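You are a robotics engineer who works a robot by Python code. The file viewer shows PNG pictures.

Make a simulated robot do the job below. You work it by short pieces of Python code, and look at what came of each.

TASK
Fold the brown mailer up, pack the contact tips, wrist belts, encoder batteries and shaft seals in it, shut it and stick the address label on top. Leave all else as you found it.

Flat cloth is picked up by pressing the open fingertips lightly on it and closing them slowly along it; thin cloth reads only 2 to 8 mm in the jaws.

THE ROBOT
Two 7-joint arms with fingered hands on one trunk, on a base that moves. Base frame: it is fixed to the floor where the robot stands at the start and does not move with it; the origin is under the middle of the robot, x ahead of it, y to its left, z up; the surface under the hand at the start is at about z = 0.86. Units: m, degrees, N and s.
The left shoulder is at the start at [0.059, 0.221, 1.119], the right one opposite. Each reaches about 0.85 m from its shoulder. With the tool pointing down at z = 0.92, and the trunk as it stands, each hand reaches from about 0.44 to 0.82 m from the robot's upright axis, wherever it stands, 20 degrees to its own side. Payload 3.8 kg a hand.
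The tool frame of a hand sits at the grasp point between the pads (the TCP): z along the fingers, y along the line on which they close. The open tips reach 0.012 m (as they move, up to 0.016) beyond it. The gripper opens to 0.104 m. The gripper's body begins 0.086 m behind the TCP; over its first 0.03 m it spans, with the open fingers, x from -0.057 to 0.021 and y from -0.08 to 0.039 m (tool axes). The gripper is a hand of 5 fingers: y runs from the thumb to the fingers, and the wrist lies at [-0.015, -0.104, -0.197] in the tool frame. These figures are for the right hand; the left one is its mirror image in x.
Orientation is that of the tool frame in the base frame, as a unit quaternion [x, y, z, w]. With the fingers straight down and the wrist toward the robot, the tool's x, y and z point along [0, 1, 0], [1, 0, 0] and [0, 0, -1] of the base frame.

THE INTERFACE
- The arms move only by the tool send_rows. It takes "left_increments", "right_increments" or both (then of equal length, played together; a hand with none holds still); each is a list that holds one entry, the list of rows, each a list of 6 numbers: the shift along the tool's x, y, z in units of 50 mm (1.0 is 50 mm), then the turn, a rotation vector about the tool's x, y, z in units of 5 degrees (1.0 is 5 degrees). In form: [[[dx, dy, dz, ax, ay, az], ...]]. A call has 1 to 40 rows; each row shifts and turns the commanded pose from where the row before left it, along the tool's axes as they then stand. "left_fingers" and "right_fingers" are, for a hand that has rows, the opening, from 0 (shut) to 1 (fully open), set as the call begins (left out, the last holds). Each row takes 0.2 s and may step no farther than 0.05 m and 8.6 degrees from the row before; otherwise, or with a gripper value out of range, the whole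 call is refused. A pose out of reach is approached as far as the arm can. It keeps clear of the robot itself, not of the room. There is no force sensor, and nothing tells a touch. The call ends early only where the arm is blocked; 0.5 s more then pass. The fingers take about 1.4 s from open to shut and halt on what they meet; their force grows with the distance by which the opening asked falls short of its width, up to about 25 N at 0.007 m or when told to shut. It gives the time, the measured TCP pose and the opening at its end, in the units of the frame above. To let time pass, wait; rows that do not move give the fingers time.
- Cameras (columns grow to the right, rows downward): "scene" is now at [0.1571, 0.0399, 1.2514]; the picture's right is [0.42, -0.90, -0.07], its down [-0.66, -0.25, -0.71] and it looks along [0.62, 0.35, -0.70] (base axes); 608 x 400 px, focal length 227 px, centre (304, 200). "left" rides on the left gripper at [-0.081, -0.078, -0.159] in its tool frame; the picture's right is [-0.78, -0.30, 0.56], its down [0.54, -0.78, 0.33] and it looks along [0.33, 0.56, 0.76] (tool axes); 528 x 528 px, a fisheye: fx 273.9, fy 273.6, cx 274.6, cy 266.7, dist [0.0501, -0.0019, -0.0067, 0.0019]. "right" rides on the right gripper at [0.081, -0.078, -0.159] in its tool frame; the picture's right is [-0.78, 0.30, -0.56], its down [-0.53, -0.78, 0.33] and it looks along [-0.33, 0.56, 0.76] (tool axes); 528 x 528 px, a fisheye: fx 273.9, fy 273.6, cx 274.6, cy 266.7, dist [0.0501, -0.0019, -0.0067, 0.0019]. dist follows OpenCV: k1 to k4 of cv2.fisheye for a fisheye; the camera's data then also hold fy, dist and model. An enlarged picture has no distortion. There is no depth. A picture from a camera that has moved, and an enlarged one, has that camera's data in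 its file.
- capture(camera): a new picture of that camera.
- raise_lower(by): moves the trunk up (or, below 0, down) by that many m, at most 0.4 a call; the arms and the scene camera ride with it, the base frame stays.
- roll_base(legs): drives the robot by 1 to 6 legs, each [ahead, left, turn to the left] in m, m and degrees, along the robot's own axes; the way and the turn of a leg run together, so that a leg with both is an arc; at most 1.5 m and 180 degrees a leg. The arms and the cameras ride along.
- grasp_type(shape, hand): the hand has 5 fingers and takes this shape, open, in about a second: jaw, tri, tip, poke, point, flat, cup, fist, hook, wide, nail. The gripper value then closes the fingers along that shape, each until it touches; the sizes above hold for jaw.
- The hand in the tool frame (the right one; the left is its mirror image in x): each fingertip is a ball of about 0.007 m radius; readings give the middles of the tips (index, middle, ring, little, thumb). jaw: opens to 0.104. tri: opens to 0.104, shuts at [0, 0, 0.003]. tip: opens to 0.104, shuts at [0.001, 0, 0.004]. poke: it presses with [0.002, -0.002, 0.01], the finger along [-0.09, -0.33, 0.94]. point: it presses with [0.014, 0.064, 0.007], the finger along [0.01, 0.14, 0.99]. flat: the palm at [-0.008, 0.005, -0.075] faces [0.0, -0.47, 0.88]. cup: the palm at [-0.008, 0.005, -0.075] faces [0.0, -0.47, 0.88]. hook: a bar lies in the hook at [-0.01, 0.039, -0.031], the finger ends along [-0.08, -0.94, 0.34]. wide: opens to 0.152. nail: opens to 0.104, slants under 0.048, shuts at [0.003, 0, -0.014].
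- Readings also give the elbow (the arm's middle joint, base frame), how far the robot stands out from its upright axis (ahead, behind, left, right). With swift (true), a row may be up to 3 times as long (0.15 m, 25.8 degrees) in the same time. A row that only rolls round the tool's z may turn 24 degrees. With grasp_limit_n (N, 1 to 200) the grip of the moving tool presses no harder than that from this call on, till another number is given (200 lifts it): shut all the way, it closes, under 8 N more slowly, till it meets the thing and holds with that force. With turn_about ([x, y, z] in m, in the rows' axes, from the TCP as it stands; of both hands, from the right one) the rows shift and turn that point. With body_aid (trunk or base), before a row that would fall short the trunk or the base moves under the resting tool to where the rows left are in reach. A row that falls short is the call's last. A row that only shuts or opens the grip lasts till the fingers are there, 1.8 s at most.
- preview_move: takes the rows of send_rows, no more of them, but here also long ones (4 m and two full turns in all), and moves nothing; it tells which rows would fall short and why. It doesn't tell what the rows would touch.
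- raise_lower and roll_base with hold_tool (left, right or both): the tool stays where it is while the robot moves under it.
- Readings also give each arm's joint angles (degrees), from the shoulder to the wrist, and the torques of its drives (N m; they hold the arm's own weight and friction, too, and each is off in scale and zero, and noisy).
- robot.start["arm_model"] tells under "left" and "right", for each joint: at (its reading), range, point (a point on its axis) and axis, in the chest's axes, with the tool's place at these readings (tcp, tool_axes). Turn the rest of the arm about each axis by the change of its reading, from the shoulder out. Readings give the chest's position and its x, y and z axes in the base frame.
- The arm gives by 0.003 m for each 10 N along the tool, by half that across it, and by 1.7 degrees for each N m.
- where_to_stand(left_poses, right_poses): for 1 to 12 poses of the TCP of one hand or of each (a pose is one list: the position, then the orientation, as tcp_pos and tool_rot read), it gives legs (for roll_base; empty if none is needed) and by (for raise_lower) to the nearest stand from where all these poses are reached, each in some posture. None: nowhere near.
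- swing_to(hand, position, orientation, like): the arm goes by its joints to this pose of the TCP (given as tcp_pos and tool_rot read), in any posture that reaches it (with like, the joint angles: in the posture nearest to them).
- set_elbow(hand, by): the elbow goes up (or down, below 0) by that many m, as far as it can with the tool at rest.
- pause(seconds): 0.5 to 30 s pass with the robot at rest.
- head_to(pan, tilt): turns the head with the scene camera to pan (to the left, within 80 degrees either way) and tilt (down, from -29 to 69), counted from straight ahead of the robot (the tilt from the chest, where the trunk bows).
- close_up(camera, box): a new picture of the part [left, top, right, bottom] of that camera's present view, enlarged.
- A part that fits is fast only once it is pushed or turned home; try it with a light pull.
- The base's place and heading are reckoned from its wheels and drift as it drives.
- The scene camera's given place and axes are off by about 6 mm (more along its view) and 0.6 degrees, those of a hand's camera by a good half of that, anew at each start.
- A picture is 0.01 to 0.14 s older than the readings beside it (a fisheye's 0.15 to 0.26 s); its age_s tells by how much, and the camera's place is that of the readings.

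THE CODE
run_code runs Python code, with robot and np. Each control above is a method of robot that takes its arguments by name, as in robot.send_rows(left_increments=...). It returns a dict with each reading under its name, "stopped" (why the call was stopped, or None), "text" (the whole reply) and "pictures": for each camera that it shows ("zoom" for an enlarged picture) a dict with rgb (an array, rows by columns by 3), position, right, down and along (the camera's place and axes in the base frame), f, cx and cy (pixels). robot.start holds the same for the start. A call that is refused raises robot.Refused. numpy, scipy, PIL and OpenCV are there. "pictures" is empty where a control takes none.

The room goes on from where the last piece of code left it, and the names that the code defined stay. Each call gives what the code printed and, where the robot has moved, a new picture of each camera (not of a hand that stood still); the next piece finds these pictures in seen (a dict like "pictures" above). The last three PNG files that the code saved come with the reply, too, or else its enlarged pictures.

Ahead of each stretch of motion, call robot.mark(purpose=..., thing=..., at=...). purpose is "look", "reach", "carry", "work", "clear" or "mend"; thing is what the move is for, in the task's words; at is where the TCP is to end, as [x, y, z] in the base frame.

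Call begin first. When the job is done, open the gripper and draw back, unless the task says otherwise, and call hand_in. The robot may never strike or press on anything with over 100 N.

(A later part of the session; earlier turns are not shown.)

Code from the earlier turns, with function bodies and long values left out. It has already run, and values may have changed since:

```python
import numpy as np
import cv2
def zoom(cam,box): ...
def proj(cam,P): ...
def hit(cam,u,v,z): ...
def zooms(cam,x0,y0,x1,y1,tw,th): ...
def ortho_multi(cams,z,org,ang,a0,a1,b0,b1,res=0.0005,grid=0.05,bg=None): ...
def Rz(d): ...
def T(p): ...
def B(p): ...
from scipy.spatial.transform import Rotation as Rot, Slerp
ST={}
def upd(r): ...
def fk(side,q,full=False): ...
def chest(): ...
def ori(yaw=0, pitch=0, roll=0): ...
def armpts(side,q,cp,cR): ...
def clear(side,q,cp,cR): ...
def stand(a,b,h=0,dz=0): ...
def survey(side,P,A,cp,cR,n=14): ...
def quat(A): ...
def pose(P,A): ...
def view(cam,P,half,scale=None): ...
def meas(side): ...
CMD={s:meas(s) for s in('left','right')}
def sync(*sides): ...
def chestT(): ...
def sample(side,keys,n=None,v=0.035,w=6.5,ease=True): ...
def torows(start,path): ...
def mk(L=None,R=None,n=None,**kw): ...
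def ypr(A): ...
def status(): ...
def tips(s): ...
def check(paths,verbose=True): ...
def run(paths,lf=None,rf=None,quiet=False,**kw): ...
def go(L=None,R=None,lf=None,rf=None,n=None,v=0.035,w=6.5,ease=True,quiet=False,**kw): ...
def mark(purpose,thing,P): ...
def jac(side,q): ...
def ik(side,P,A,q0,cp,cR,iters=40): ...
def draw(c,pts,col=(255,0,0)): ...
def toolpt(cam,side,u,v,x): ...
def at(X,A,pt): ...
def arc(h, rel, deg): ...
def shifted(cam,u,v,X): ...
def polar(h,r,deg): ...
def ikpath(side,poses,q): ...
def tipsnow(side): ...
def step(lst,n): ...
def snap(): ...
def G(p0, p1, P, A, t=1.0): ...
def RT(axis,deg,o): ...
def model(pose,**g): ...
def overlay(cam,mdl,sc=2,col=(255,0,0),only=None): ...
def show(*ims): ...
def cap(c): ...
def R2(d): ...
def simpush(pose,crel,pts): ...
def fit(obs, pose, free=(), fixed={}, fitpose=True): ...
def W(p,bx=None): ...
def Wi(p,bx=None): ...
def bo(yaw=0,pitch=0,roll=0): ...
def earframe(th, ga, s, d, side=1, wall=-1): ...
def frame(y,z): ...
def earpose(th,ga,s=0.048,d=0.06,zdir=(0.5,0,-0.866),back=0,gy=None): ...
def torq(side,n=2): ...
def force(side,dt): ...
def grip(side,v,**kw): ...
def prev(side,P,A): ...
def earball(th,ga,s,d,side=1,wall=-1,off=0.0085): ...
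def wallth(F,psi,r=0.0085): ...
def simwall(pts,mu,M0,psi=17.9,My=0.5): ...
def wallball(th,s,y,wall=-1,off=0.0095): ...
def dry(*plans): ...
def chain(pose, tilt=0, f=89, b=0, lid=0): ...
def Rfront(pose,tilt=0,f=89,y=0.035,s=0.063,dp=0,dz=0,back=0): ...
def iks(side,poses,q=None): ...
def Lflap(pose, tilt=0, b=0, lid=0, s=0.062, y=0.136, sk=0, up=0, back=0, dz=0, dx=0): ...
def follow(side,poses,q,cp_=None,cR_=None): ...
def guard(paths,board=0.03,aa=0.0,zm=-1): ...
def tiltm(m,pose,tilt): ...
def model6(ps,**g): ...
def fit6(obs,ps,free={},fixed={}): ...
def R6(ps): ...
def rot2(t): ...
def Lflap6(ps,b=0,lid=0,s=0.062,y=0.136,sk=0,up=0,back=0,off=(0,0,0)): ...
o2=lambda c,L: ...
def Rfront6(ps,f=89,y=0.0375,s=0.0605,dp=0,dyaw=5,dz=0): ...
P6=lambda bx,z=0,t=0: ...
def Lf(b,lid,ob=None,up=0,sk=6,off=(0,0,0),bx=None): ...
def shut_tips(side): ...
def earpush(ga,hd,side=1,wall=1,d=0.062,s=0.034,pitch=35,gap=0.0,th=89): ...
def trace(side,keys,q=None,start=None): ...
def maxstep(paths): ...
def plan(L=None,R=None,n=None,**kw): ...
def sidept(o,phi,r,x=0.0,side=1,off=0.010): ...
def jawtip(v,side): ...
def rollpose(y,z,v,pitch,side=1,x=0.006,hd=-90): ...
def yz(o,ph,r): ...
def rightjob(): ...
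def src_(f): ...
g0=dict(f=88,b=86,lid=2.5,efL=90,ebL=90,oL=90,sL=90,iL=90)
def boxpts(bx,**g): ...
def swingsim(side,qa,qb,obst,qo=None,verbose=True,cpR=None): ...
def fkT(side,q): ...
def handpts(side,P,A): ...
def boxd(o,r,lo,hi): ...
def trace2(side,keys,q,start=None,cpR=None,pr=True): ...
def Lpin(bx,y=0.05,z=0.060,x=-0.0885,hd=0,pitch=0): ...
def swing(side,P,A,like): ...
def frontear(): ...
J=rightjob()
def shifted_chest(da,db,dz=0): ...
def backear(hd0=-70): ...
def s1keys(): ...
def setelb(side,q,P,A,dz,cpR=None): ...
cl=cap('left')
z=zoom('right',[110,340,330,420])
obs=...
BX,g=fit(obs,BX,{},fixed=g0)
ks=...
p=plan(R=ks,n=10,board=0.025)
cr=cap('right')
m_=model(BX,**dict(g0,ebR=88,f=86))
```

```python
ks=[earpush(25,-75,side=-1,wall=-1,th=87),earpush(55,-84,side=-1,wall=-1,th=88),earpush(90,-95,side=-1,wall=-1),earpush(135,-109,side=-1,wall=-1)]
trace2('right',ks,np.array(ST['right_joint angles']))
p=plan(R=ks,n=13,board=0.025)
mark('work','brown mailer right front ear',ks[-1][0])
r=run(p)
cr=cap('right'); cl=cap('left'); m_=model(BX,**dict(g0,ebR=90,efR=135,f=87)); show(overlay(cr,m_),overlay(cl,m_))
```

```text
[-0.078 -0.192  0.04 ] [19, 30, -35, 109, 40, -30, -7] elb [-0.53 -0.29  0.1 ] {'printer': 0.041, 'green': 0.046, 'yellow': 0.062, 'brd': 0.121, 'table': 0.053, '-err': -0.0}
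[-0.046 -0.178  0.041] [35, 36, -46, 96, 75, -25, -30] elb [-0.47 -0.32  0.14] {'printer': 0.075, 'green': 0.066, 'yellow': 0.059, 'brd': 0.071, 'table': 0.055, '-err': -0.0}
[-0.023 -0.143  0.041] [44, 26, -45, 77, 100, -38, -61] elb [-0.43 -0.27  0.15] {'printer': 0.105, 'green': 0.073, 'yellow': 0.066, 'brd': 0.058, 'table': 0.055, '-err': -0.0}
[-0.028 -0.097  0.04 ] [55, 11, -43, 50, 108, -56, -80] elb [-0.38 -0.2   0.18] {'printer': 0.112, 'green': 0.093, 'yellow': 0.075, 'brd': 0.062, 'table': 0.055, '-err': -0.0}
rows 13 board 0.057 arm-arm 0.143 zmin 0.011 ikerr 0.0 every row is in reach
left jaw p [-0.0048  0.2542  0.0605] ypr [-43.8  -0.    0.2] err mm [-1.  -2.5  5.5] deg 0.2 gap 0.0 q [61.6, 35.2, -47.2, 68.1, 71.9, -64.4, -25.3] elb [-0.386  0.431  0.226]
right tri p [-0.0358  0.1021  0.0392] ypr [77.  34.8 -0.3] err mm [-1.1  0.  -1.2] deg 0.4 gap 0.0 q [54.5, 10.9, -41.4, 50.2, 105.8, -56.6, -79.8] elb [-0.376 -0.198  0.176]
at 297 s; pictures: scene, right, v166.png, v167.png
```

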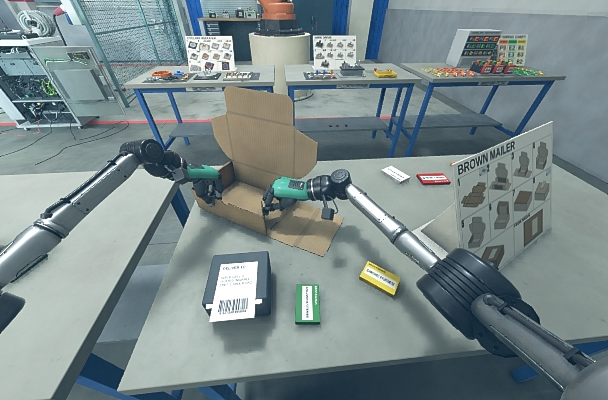

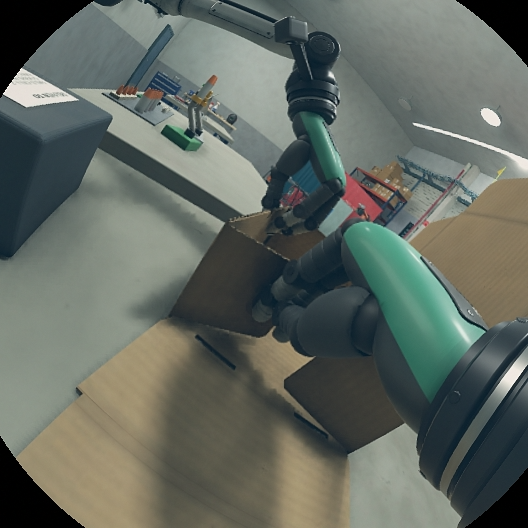

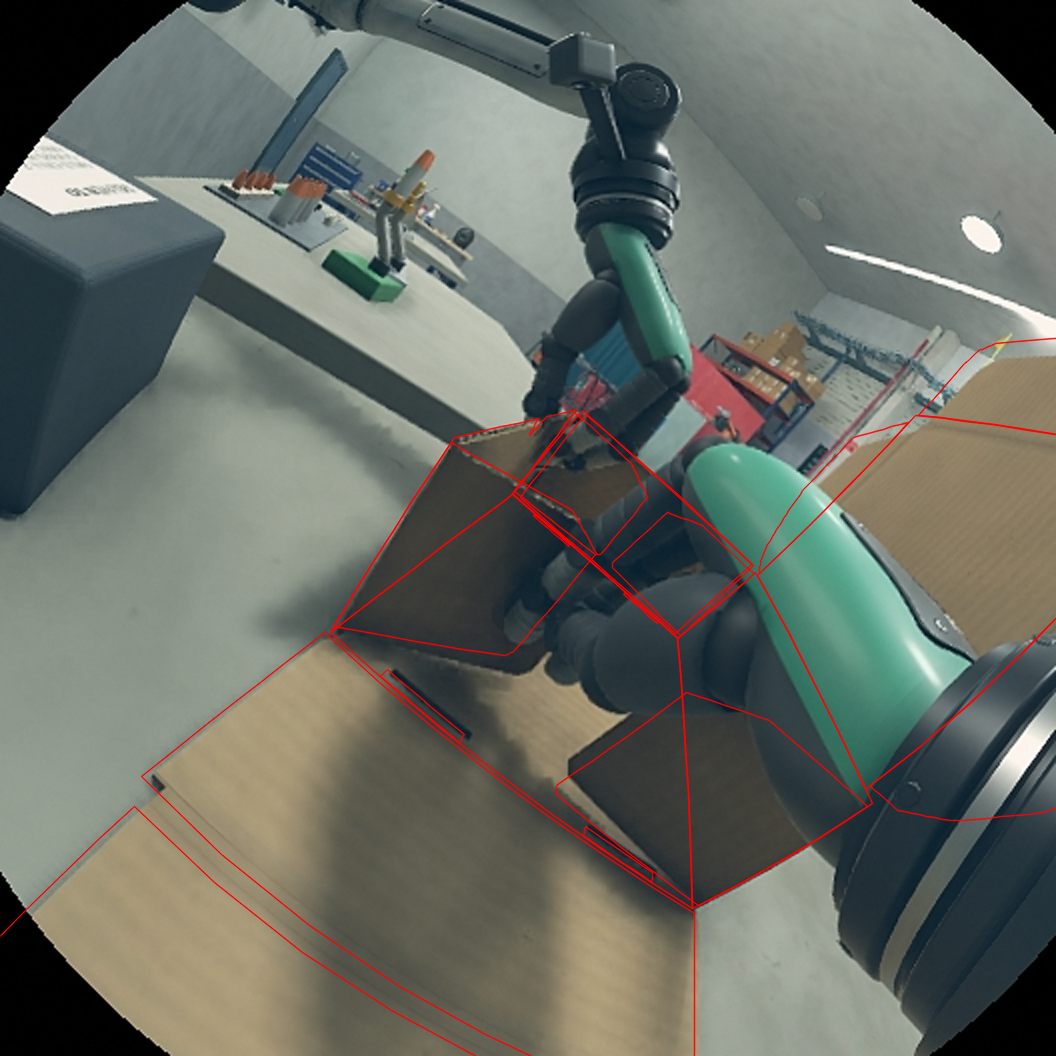

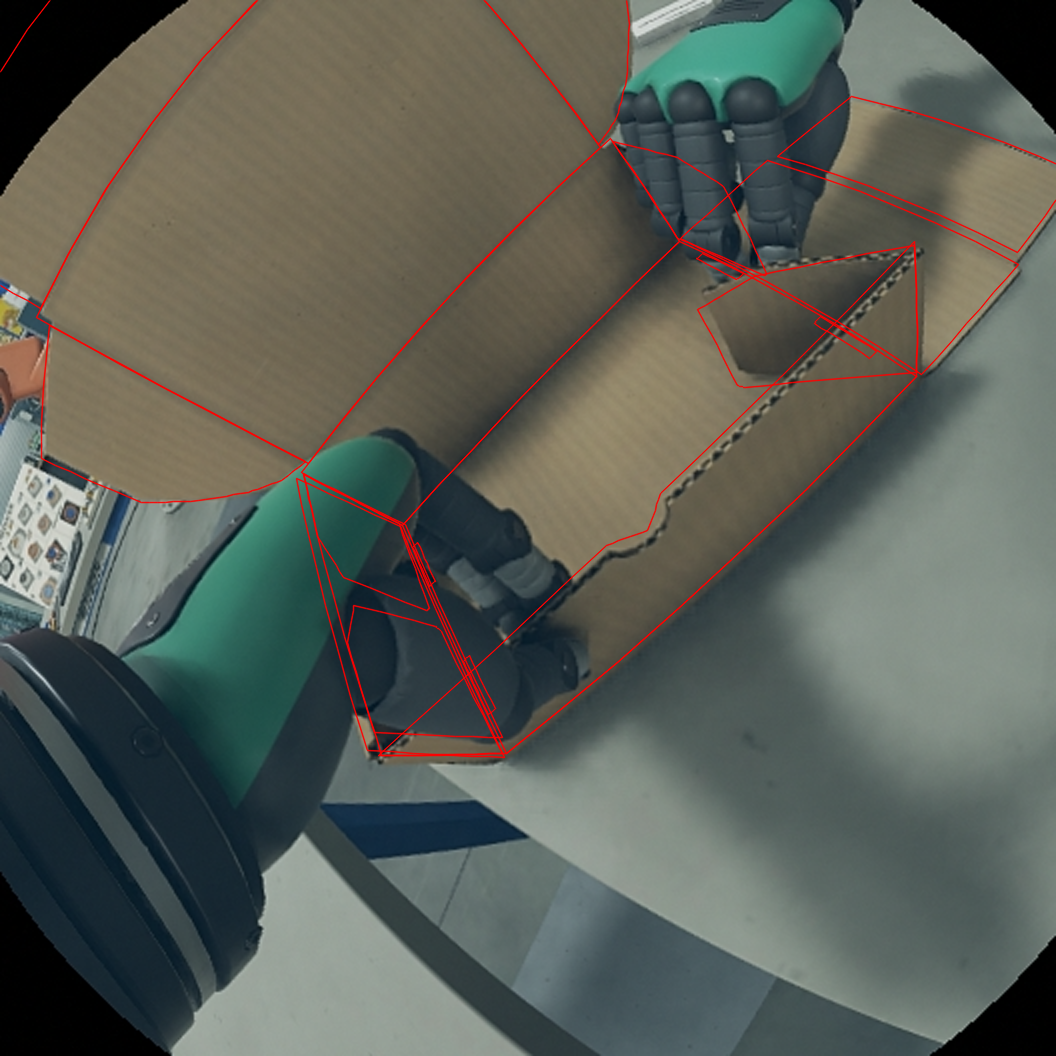

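```python
ks=[(W([-0.024,-0.15,0.045]),bo(100,33,0)),(W([-0.03,-0.25,0.07]),bo(86,20,0)),(W([-0.058,-0.385,0.085]),bo(78,3,0))]
trace2('right',ks,np.array(ST['right_joint angles']))
p=plan(R=ks,n=10,board=0.03)
mark('reach','brown mailer right side panel',ks[-1][0])
run(p,quiet=True)
upd(robot.grasp_type(shape='flat',hand='right')); upd(robot.pause(seconds=0.5)); status()
print(np.round(ST['right_fingertips'],4))
cr=cap('right'); cl=cap('left'); sc=cap('scene'); m_=model(BX,**dict(g0,ebR=90,efR=88,f=87)); show(overlay(cr,m_),overlay(cl,m_),overlay(sc,m_))
```

```text
[-0.024 -0.15   0.045] [45, 25, -42, 74, 100, -46, -63] elb [-0.42 -0.27  0.15] {'printer': 0.118, 'green': 0.104, 'yellow': 0.082, 'brd': 0.053, 'table': 0.057, '-err': -0.0}
[-0.03 -0.25  0.07] [43, 48, -47, 104, 76, -42, -20] elb [-0.47 -0.36  0.19] {'printer': 0.124, 'green': 0.113, 'yellow': 0.092, 'brd': 0.039, 'table': 0.071, '-err': -0.0}
[-0.058 -0.385  0.085] [40, 71, -43, 124, 75, -53, -1] elb [-0.53 -0.43  0.27] {'printer': 0.136, 'green': 0.113, 'yellow': 0.044, 'brd': 0.047, 'table': 0.103, '-err': -0.0}
rows 10 board 0.038 arm-arm 0.163 zmin 0.057 ikerr 0.0 every row is in reach
left jaw p [-0.0048  0.2542  0.0604] ypr [-43.7   0.1   0.1] err mm [-1.  -2.5  5.4] deg 0.3 gap 0.0 q [61.5, 35.3, -47.2, 68.2, 71.9, -64.4, -25.2] elb [-0.386  0.431  0.226]
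right flat p [-0.2122 -0.1256  0.085 ] ypr [45.9  3.1 -0.3] err mm [ 1.1  0.8 -0. ] deg 0.4 gap 0.0959 q [40.7, 71.5, -44.1, 124.4, 74.0, -53.0, -0.6] elb [-0.533 -0.434  0.267]
[[ 0.0116  0.0965 -0.0246]
 [-0.0102  0.1053 -0.0189]
 [-0.0327  0.0974 -0.0247]
 [-0.0548  0.0761 -0.0354]
 [ 0.0393  0.0571 -0.0468]]
at 301 s; pictures: scene, right, v168.png, v169.png, v170.png
```

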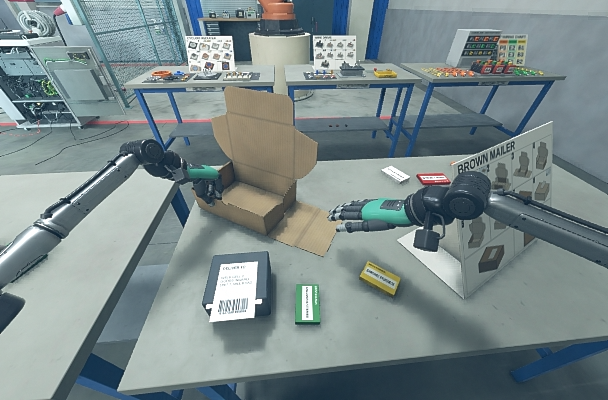

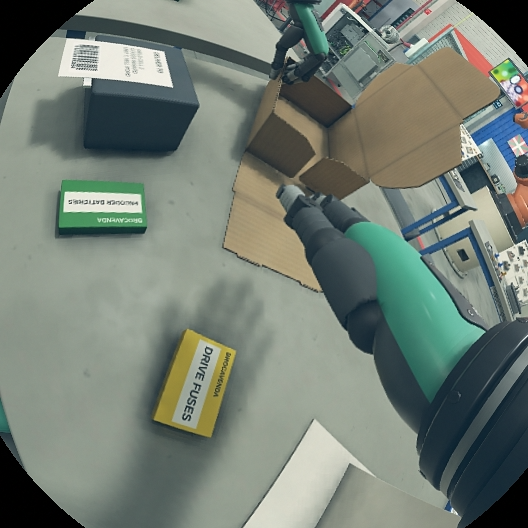

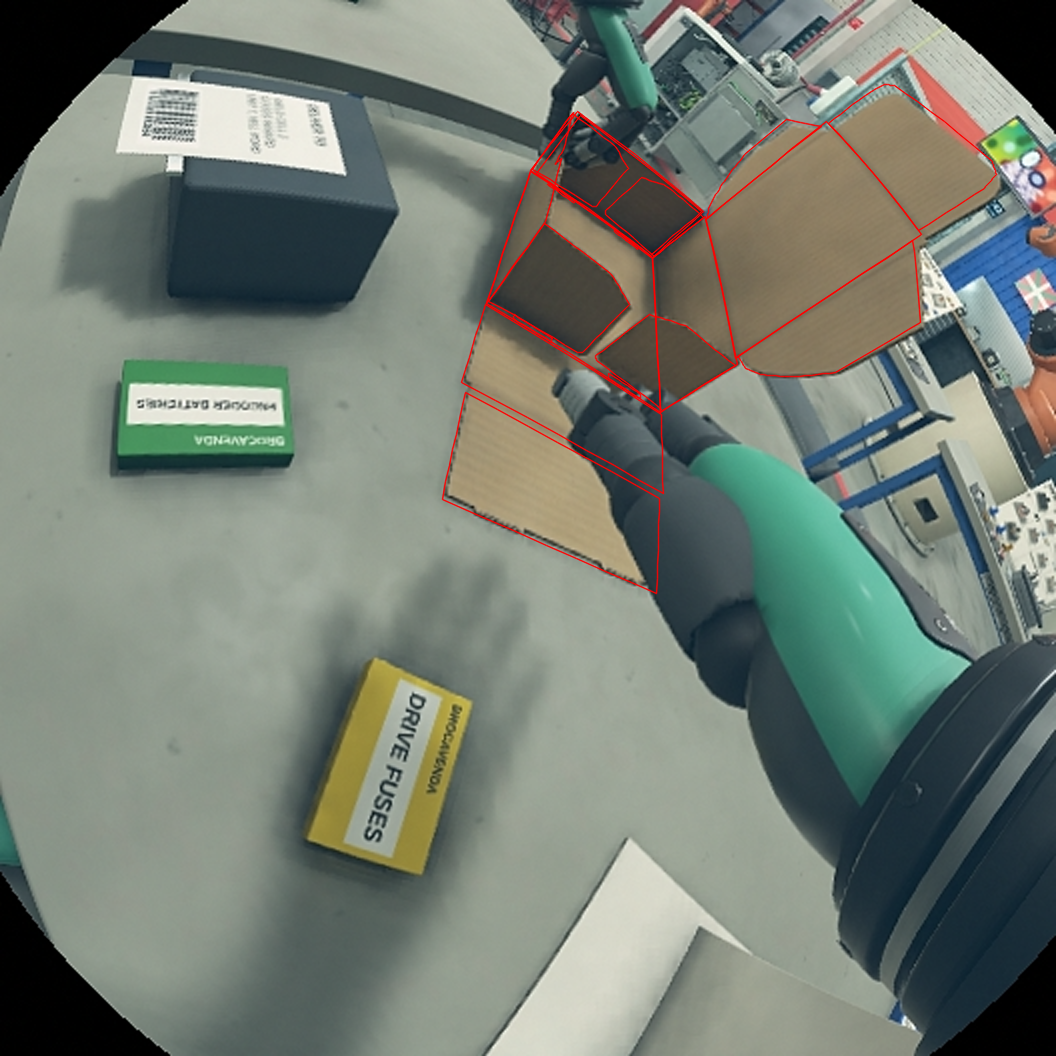

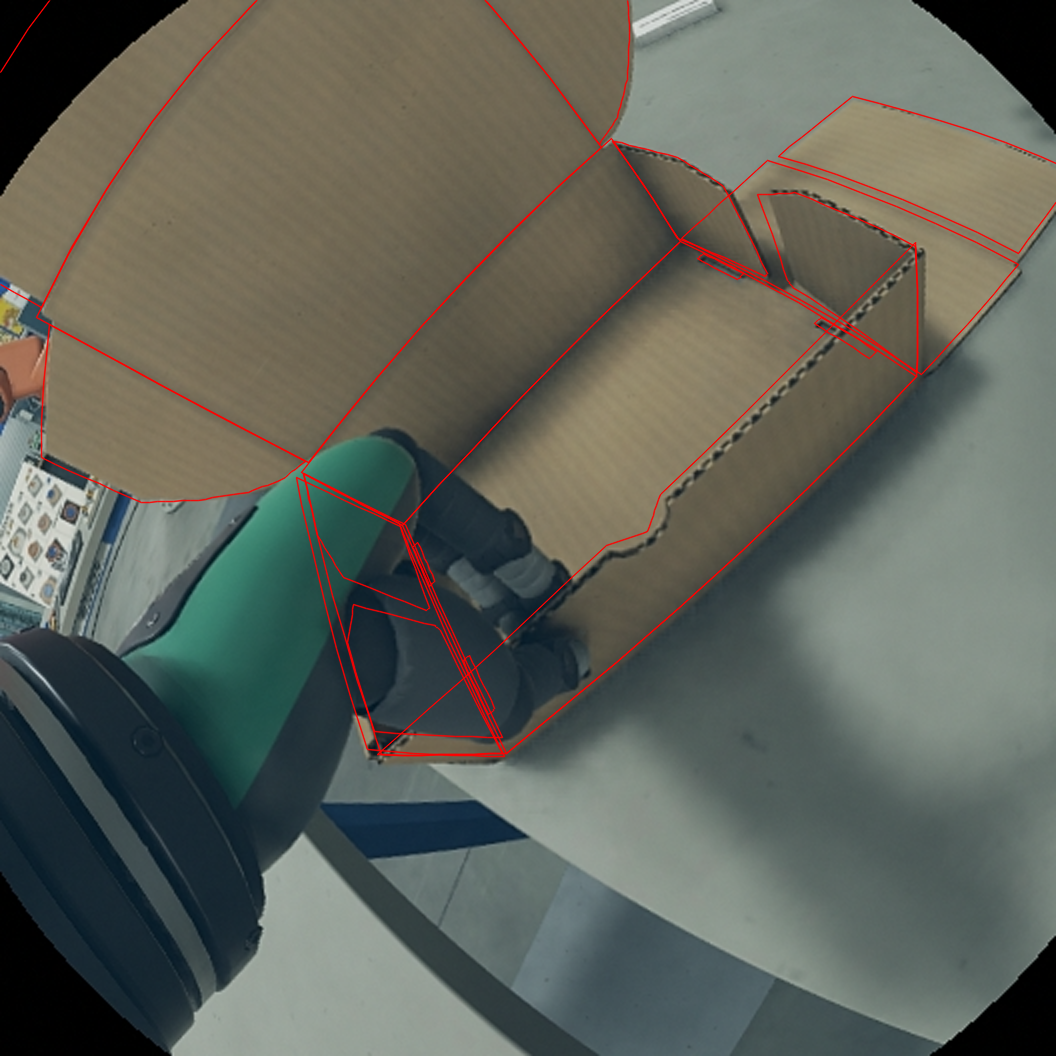

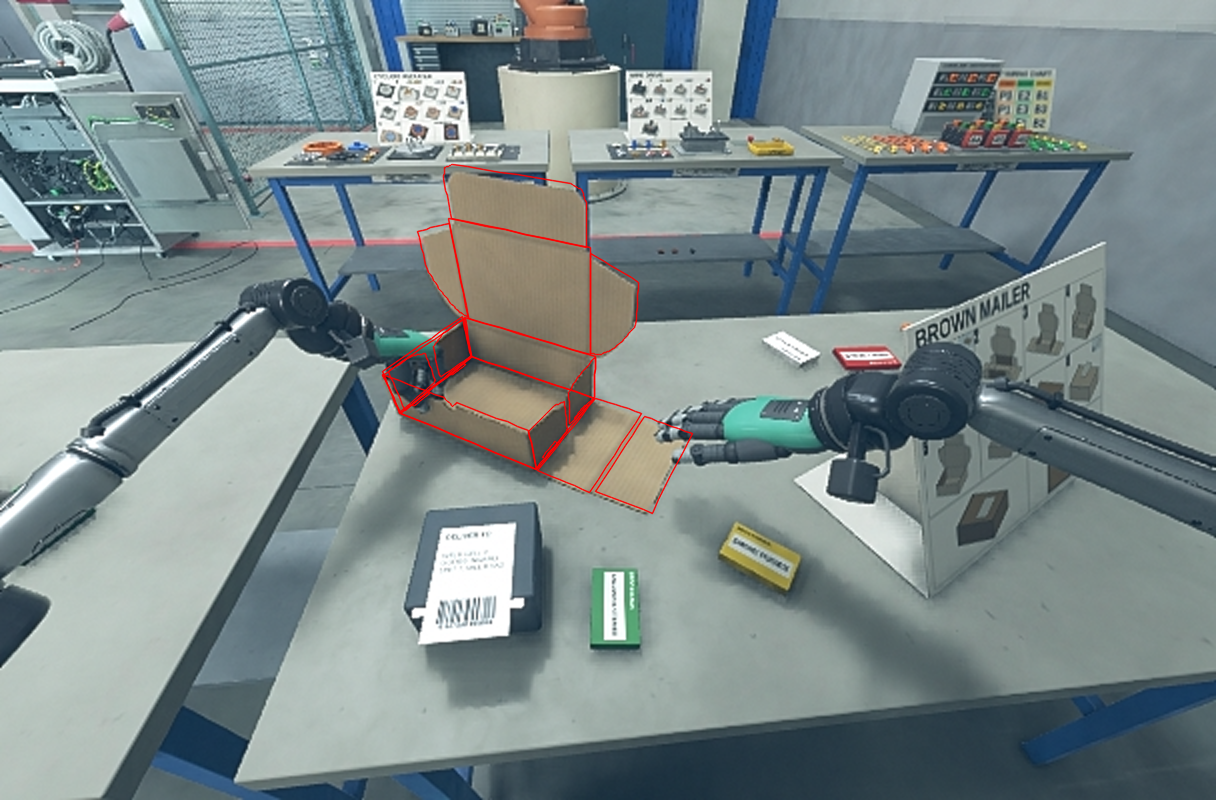

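```python
MF=np.array([-0.0102,0.1053,-0.0189]); FT=np.array(ST['right_fingertips'])
for u,v in [(373,659),(473,701),(422,874),(306,838)]: print('yellow',np.round(T(hit(cr,u/2,v/2,B([0,0,0.02])[2])),3))
def tipbox(th,P,A,bx=None):
    # rigid turn of a pose about the box's back bottom edge
    bx=bx or BX; O=W([0.088,0,0],bx); Rr=Rz(bx[2])@Rot.from_euler('y',th,degrees=True).as_matrix()@Rz(-bx[2])
    return (O+Rr@(P-O),Rr@A)
for hd,pt,x in [(80,4,-0.045),(86,4,-0.045)]:
    P,A=at(W([x,-0.277,0.0105]),bo(hd,pt,0),MF); tp=np.array([Wi(P+A@t) for t in FT])
    print(hd,pt); print(np.round(np.c_[tp,(0.088-tp[:,0])*np.tan(np.radians(13))-tp[:,2]-0.007],4))
L0_=CMD['left']; Lm=(L0_[0]+[0,0,0.005],L0_[1])
print(np.round(tipbox(13,*Lm)[0],3),ypr(tipbox(13,*Lm)[1]))
Rk=[at(W([-0.045,-0.322,0.04]),bo(80,4,0),MF),at(W([-0.045,-0.315,0.011]),bo(82,4,0),MF),at(W([-0.045,-0.277,0.0105]),bo(82,4,0),MF)]
S1=[at(sidept(22,8,0.058,x=-0.03,side=-1),bo(80,0,0),MF),at(sidept(45,12,0.058,x=-0.015,side=-1),bo(78,0,0),MF),at(sidept(68,13,0.058,x=-0.005,side=-1),bo(79,0,0),MF),at(sidept(89,16,0.058,side=-1),bo(82,0,0),MF),at(sidept(90,45,0.058,side=-1),bo(83,-5,0),MF),at(sidept(90,80,0.058,side=-1),bo(84,-13,0),MF),at(sidept(90,115,0.056,side=-1),bo(84,-22,0),MF)]
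trace2('right',Rk+S1+[(W([-0.005,-0.295,0.112]),bo(76,12,0)),rollpose(0.165,0.139,0.62,20,side=-1,hd=-82)]+J['s2'][1:],np.array(ST['right_joint angles']))
```

```text
yellow [-0.252 -0.111  0.02 ]
yellow [-0.214 -0.142  0.02 ]
yellow [-0.264 -0.201  0.02 ]
yellow [-0.302 -0.17   0.02 ]
80 4
[[-0.0681 -0.2823  0.0156  0.0135]
 [-0.045  -0.277   0.0105  0.0132]
 [-0.0243 -0.2891  0.0157  0.0032]
 [-0.0063 -0.3146  0.0249 -0.0101]
 [-0.1024 -0.3177  0.035   0.002 ]]
86 4
[[-0.0674 -0.2846  0.0156  0.0133]
 [-0.045  -0.277   0.0105  0.0132]
 [-0.0231 -0.2868  0.0157  0.0029]
 [-0.0026 -0.3103  0.0249 -0.011 ]
 [-0.0979 -0.3235  0.035   0.0009]]
[0.011 0.247 0.097] [-43.7 -12.7  -2.6]
[-0.073 -0.422  0.014] [30, 79, -48, 124, 74, -37, -9] elb [-0.57 -0.44  0.29] {'printer': 0.192, 'green': 0.112, 'yellow': -0.016, 'brd': 0.04, 'table': 0.048, '-err': -0.0}
[-0.07  -0.416 -0.015] [29, 75, -50, 120, 74, -36, -14] elb [-0.56 -0.44  0.26] {'printer': 0.206, 'green': 0.111, 'yellow': -0.016, 'brd': 0.031, 'table': 0.019, '-err': -0.0}
[-0.07  -0.378 -0.016] [32, 66, -51, 117, 68, -41, -9] elb [-0.54 -0.42  0.23] {'printer': 0.174, 'green': 0.087, 'yellow': -0.012, 'brd': 0.034, 'table': 0.018, '-err': -0.0}
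[-0.058 -0.367  0.038] [40, 64, -48, 118, 69, -55, -3] elb [-0.51 -0.41  0.24] {'printer': 0.169, 'green': 0.088, 'yellow': -0.014, 'brd': 0.047, 'table': 0.032, '-err': -0.0}
[-0.047 -0.331  0.09 ] [49, 56, -47, 116, 68, -65, 2] elb [-0.48 -0.39  0.23] {'printer': 0.155, 'green': 0.102, 'yellow': 0.015, 'brd': 0.058, 'table': 0.086, '-err': -0.0}
[-0.035 -0.281  0.122] [57, 46, -49, 107, 68, -71, 2] elb [-0.43 -0.35  0.23] {'printer': 0.148, 'green': 0.123, 'yellow': 0.077, 'brd': 0.073, 'table': 0.133, '-err': -0.0}
[-0.025 -0.226  0.131] [63, 35, -52, 96, 67, -73, -3] elb [-0.39 -0.31  0.23] {'printer': 0.146, 'green': 0.149, 'yellow': 0.132, 'brd': 0.074, 'table': 0.158, '-err': -0.0}
[-0.023 -0.196  0.129] [69, 27, -55, 85, 66, -77, -4] elb [-0.36 -0.27  0.24] {'printer': 0.143, 'green': 0.175, 'yellow': 0.166, 'brd': 0.076, 'table': 0.163, '-err': -0.0}
[-0.021 -0.174  0.115] [74, 18, -59, 72, 66, -81, -7] elb [-0.34 -0.23  0.26] {'printer': 0.142, 'green': 0.186, 'yellow': 0.165, 'brd': 0.085, 'table': 0.15, '-err': -0.0}
[-0.021 -0.171  0.096] [77, 10, -63, 59, 65, -86, -10] elb [-0.33 -0.19  0.27] {'printer': 0.139, 'green': 0.184, 'yellow': 0.17, 'brd': 0.092, 'table': 0.129, '-err': -0.0}
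[-0.005 -0.295  0.112] [48, 54, -45, 110, 69, -53, -2] elb [-0.47 -0.38  0.22] {'printer': 0.142, 'green': 0.161, 'yellow': 0.114, 'brd': 0.042, 'table': 0.135, '-err': -0.0}
[-0.01  -0.203  0.133] [54, 40, -47, 99, 69, -50, -9] elb [-0.42 -0.33  0.2 ] {'printer': 0.156, 'green': 0.166, 'yellow': 0.128, 'brd': 0.049, 'table': 0.135, '-err': -0.0}
[ 0.002 -0.098  0.063] [73, 6, -59, 47, 71, -63, -29] elb [-0.33 -0.17  0.25] {'printer': 0.143, 'green': 0.192, 'yellow': 0.144, 'brd': 0.062, 'table': 0.098, '-err': -0.0}
[ 0.003 -0.119  0.026] [72, 6, -61, 46, 70, -64, -29] elb [-0.34 -0.17  0.25] {'printer': 0.117, 'green': 0.181, 'yellow': 0.153, 'brd': 0.111, 'table': 0.062, '-err': -0.0}
at 301 s; pictures: none, as the robot has not moved
```

```python
Lk=[tipbox(t,*Lm) for t in (4,9,13)]
Rk=[at(W([-0.04,-0.316,0.06]),bo(80,4,0),MF),at(W([-0.045,-0.317,0.0125]),bo(82,4,0),MF)]
p=plan(L=Lk,R=Rk,n=7,board=0.025)
mark('reach','brown mailer right side panel',Rk[-1][0])
r=run(p)
cr=cap('right'); sc=cap('scene')
O=W([0.088,0,0]); c=tipbox(13,W([0,0,0]),np.eye(3))[0]
ps=[c[0],c[1],c[2],BX[2],-13,0]
m_=model6(ps,**dict(g0,ebR=90,efR=86,f=87)); show(overlay(cr,m_),overlay(sc,m_))
print(np.round([Wi(t) for t in tips('right')],4))
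```

```text
rows 7 board 0.031 arm-arm 0.342 zmin 0.02 ikerr 0.0 every row is in reach
left jaw p [0.0095 0.2453 0.0995] ypr [-43.5 -12.6  -2.6] err mm [-1.8 -1.9  2.2] deg 0.3 gap 0.0 q [76.4, 22.9, -51.7, 47.3, 69.6, -78.7, -26.7] elb [-0.336  0.369  0.274]
right flat p [-0.2413 -0.1478 -0.0138] ypr [49.7  4.  -0.1] err mm [-0.5  0.6 -0.1] deg 0.2 gap 0.0959 q [28.4, 75.5, -49.3, 120.5, 74.0, -35.8, -13.1] elb [-0.56  -0.435  0.266]
[[-0.0684 -0.3228  0.0174]
 [-0.0455 -0.3168  0.0123]
 [-0.0244 -0.3282  0.0176]
 [-0.0057 -0.3531  0.0268]
 [-0.1016 -0.3593  0.0368]]
at 302 s; pictures: scene, right, left, v171.png, v172.png
```

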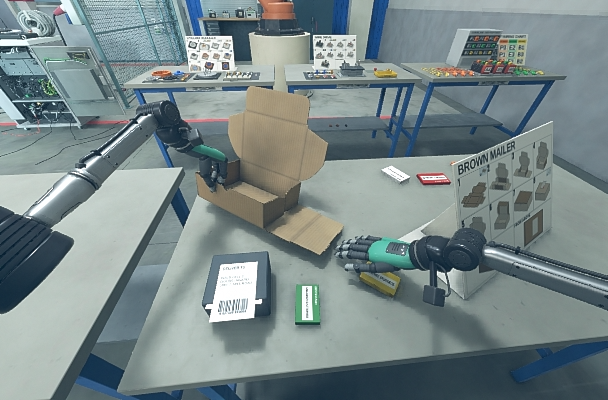

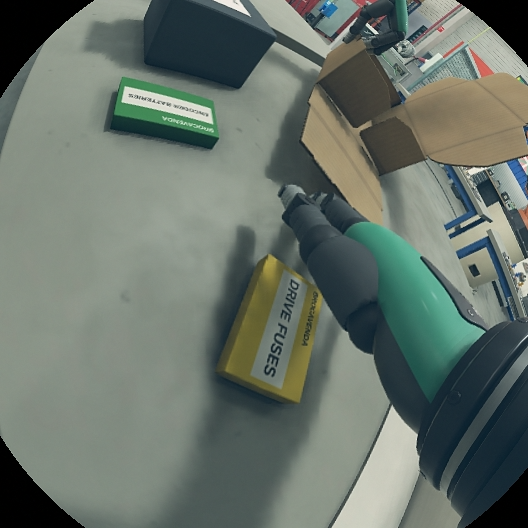

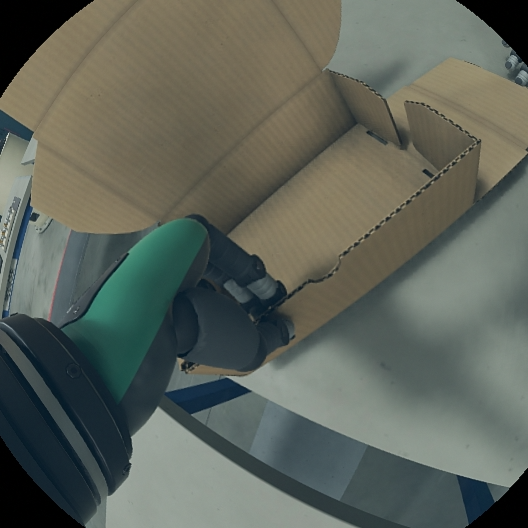

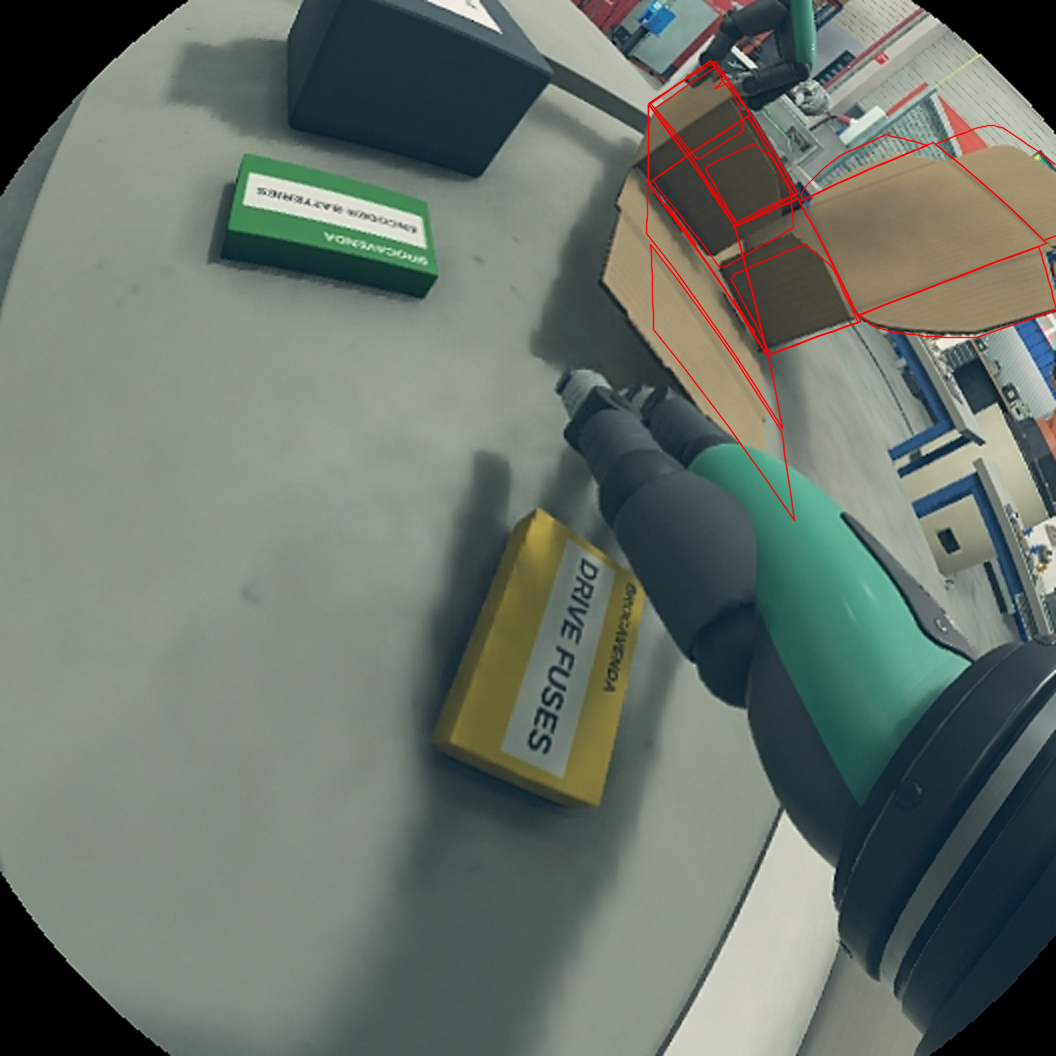

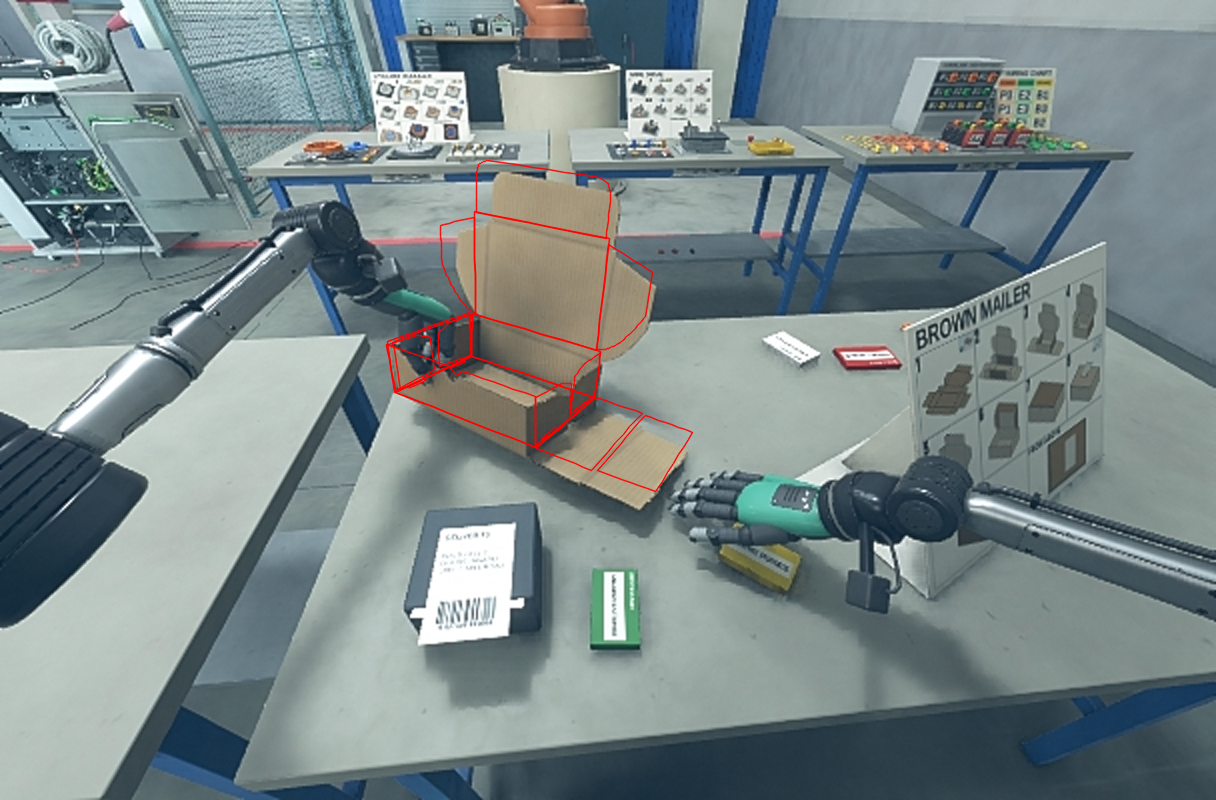

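```python
cl=cap('left'); za=zoom('right',[270,60,450,240]); zs=zoom('scene',[255,185,375,275]); zl=zoom('left',[310,30,528,248])
show(*[cv2.resize(z_['rgb'],None,fx=2,fy=2,interpolation=cv2.INTER_CUBIC) for z_ in (za,zs,zl)])
```

```text
at 302 s; pictures: v173.png, v174.png, v175.png
```

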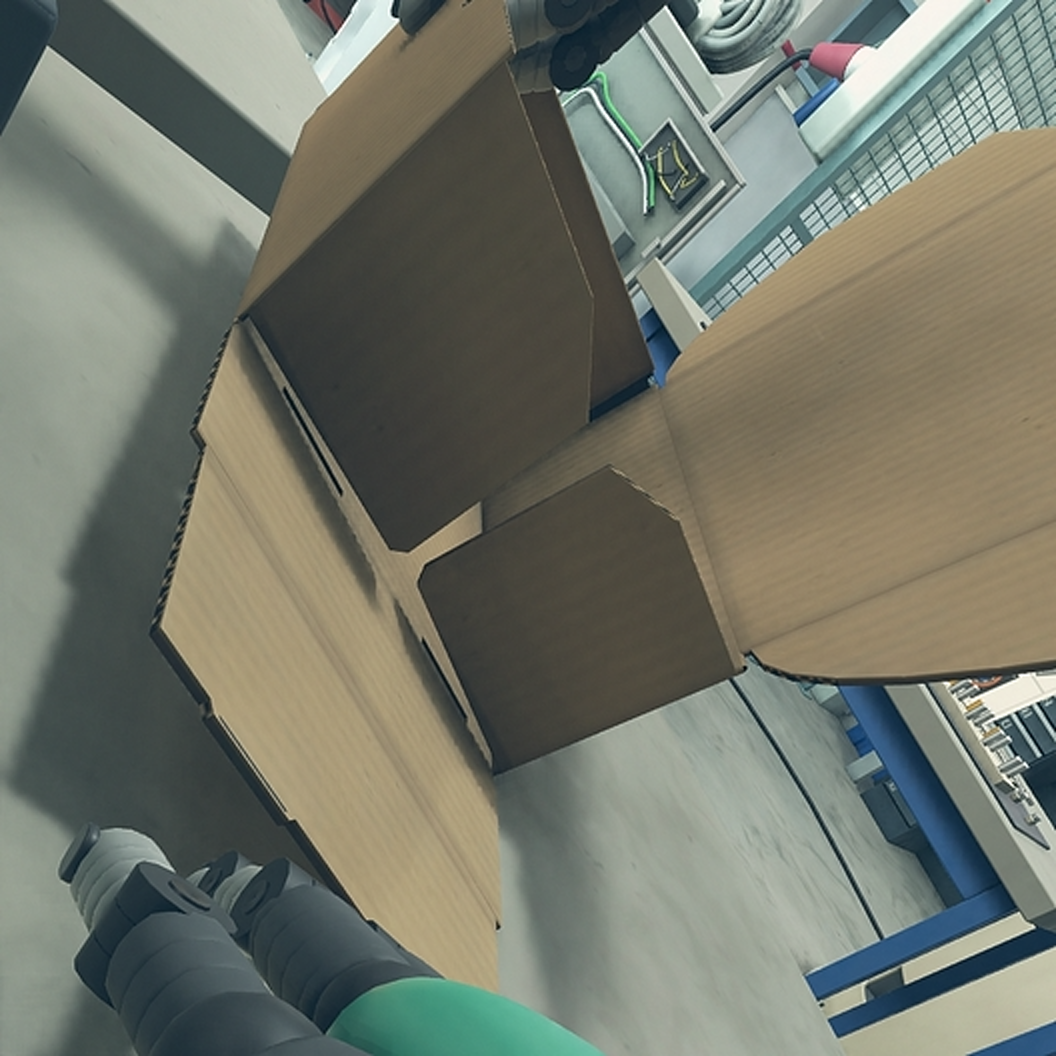

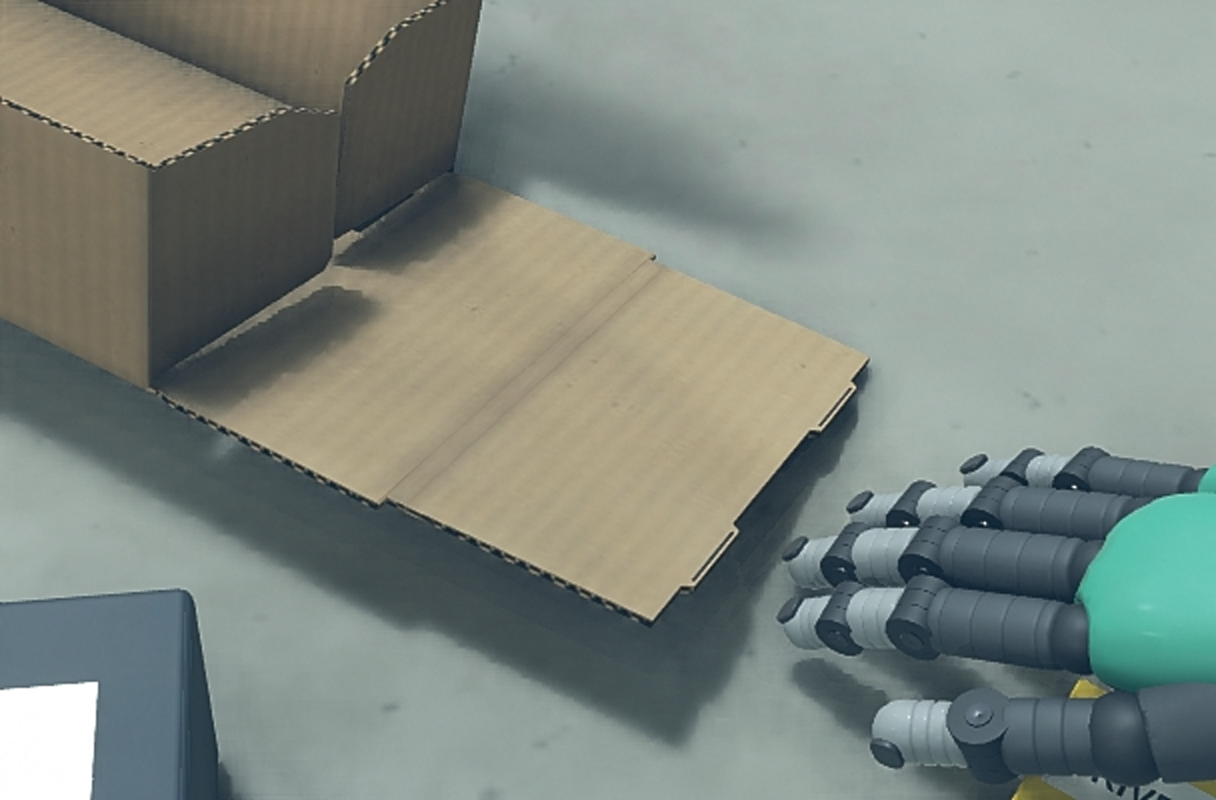

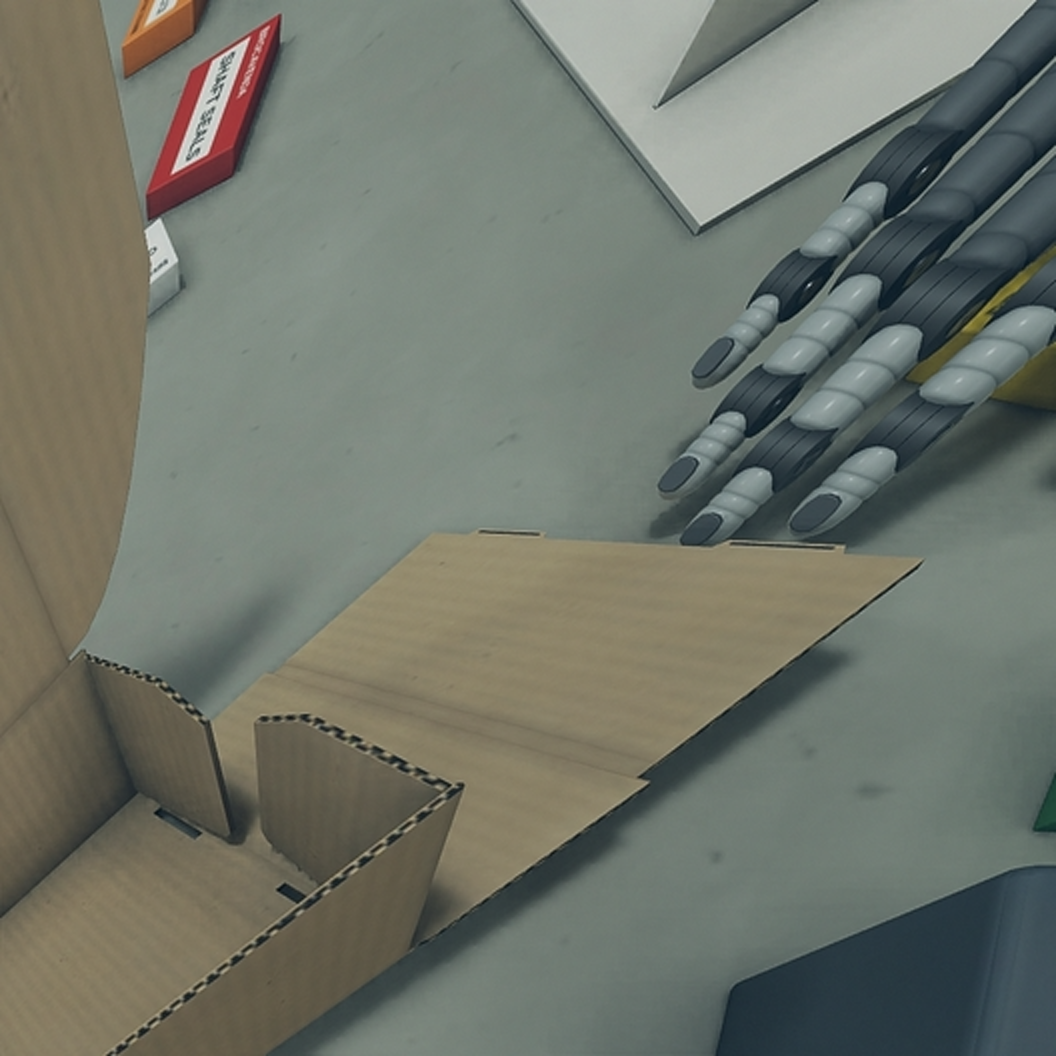

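```python
obs=o2(za,[('iR',1,161,625),('oR',1,197,429),('oR',2,499,921),('ebR',0,495,772),('oR',0,240,317)])+o2(zl,[('iR',1,921,559),('iR',2,431,535),('oR',1,650,781),('oR',2,268,673),('ebR',5,84,655)])+o2(zs,[('iR',1,651,621),('iR',2,869,358),('oR',1,379,503),('oR',2,654,256)])
ps,g=fit6(obs,ps,{'oR':0},fixed=dict(g0,ebR=90,efR=86,f=87))
m_=model6(ps,**g); print(np.round([Wi(x) for x in m_['iR']],4)); print(np.round([Wi(x) for x in m_['base']],4))
print(np.round([Wi(t) for t in tips('right')],4))
```

```text
pose [  0.0378   0.1662   0.0268 -37.414  -14.0512   2.8929] {'f': 87.0, 'b': 86.0, 'lid': 2.5, 'efL': 90.0, 'ebL': 90.0, 'oL': 90.0, 'sL': 90.0, 'iL': 90.0, 'ebR': 90.0, 'efR': 86.0, 'oR': 2.6} res [1.9 2.  2.8 0.9 2.4 1.5 1.5 2.3 2.7 0.5 2.9 4.2 2.6 3.9]
[[-0.1011 -0.2119  0.043 ]
 [-0.1055 -0.2903  0.0419]
 [ 0.0471 -0.3044  0.0035]
 [ 0.0573 -0.2265  0.0032]]
[[-0.0956 -0.1215  0.0442]
 [-0.0695  0.1288  0.0565]
 [ 0.0948  0.1137  0.0153]
 [ 0.0686 -0.1366  0.0029]]
[[-0.0684 -0.3228  0.0174]
 [-0.0455 -0.3168  0.0123]
 [-0.0244 -0.3282  0.0176]
 [-0.0057 -0.3531  0.0268]
 [-0.1016 -0.3593  0.0368]]
at 302 s; pictures: none, as the robot has not moved
```

```python
Rk=[at(W([-0.058,-0.303,0.0105]),bo(82,4,0),MF),at(W([-0.063,-0.273,0.0105]),bo(82,4,0),MF)]
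p=plan(R=Rk,n=3,board=0.025)
mark('reach','brown mailer right side panel',Rk[-1][0])
run(p,quiet=True)
Lk=[tipbox(8,*Lm),tipbox(3,*Lm),Lm,L0_]
Rk=[at(W([-0.056,-0.271,0.020]),bo(81,3,0),MF),at(sidept(14,5,0.056,x=-0.042,side=-1),bo(80,1,0),MF)]
p=plan(L=Lk,R=Rk,n=7,board=0.025)
mark('work','brown mailer right side panel',Rk[-1][0])
r=run(p)
cr=cap('right'); sc=cap('scene'); cl=cap('left')
m_=model(BX,**dict(g0,ebR=90,efR=86,f=87,oR=14,sR=2,iR=2)); show(overlay(cr,m_),overlay(cl,m_),overlay(sc,m_))
```

```text
rows 3 board 0.045 arm-arm 0.342 zmin 0.018 ikerr 0.0 every row is in reach
rows 7 board 0.058 arm-arm 0.33 zmin 0.022 ikerr 0.0001 every row is in reach
left jaw p [-0.007   0.2534  0.0603] ypr [-44.    0.4  -0. ] err mm [-3.2 -3.3  5.3] deg 0.4 gap 0.0 q [60.8, 35.1, -46.1, 68.4, 71.7, -64.6, -25.8] elb [-0.384  0.43   0.222]
right flat p [-0.2162 -0.1082  0.013 ] ypr [47.6  1.1 -0.1] err mm [0.4 0.3 0.3] deg 0.2 gap 0.0 q [36.8, 65.2, -50.2, 119.7, 65.5, -49.6, -1.8] elb [-0.522 -0.418  0.236]
at 305 s; pictures: scene, right, left, v176.png, v177.png, v178.png
```

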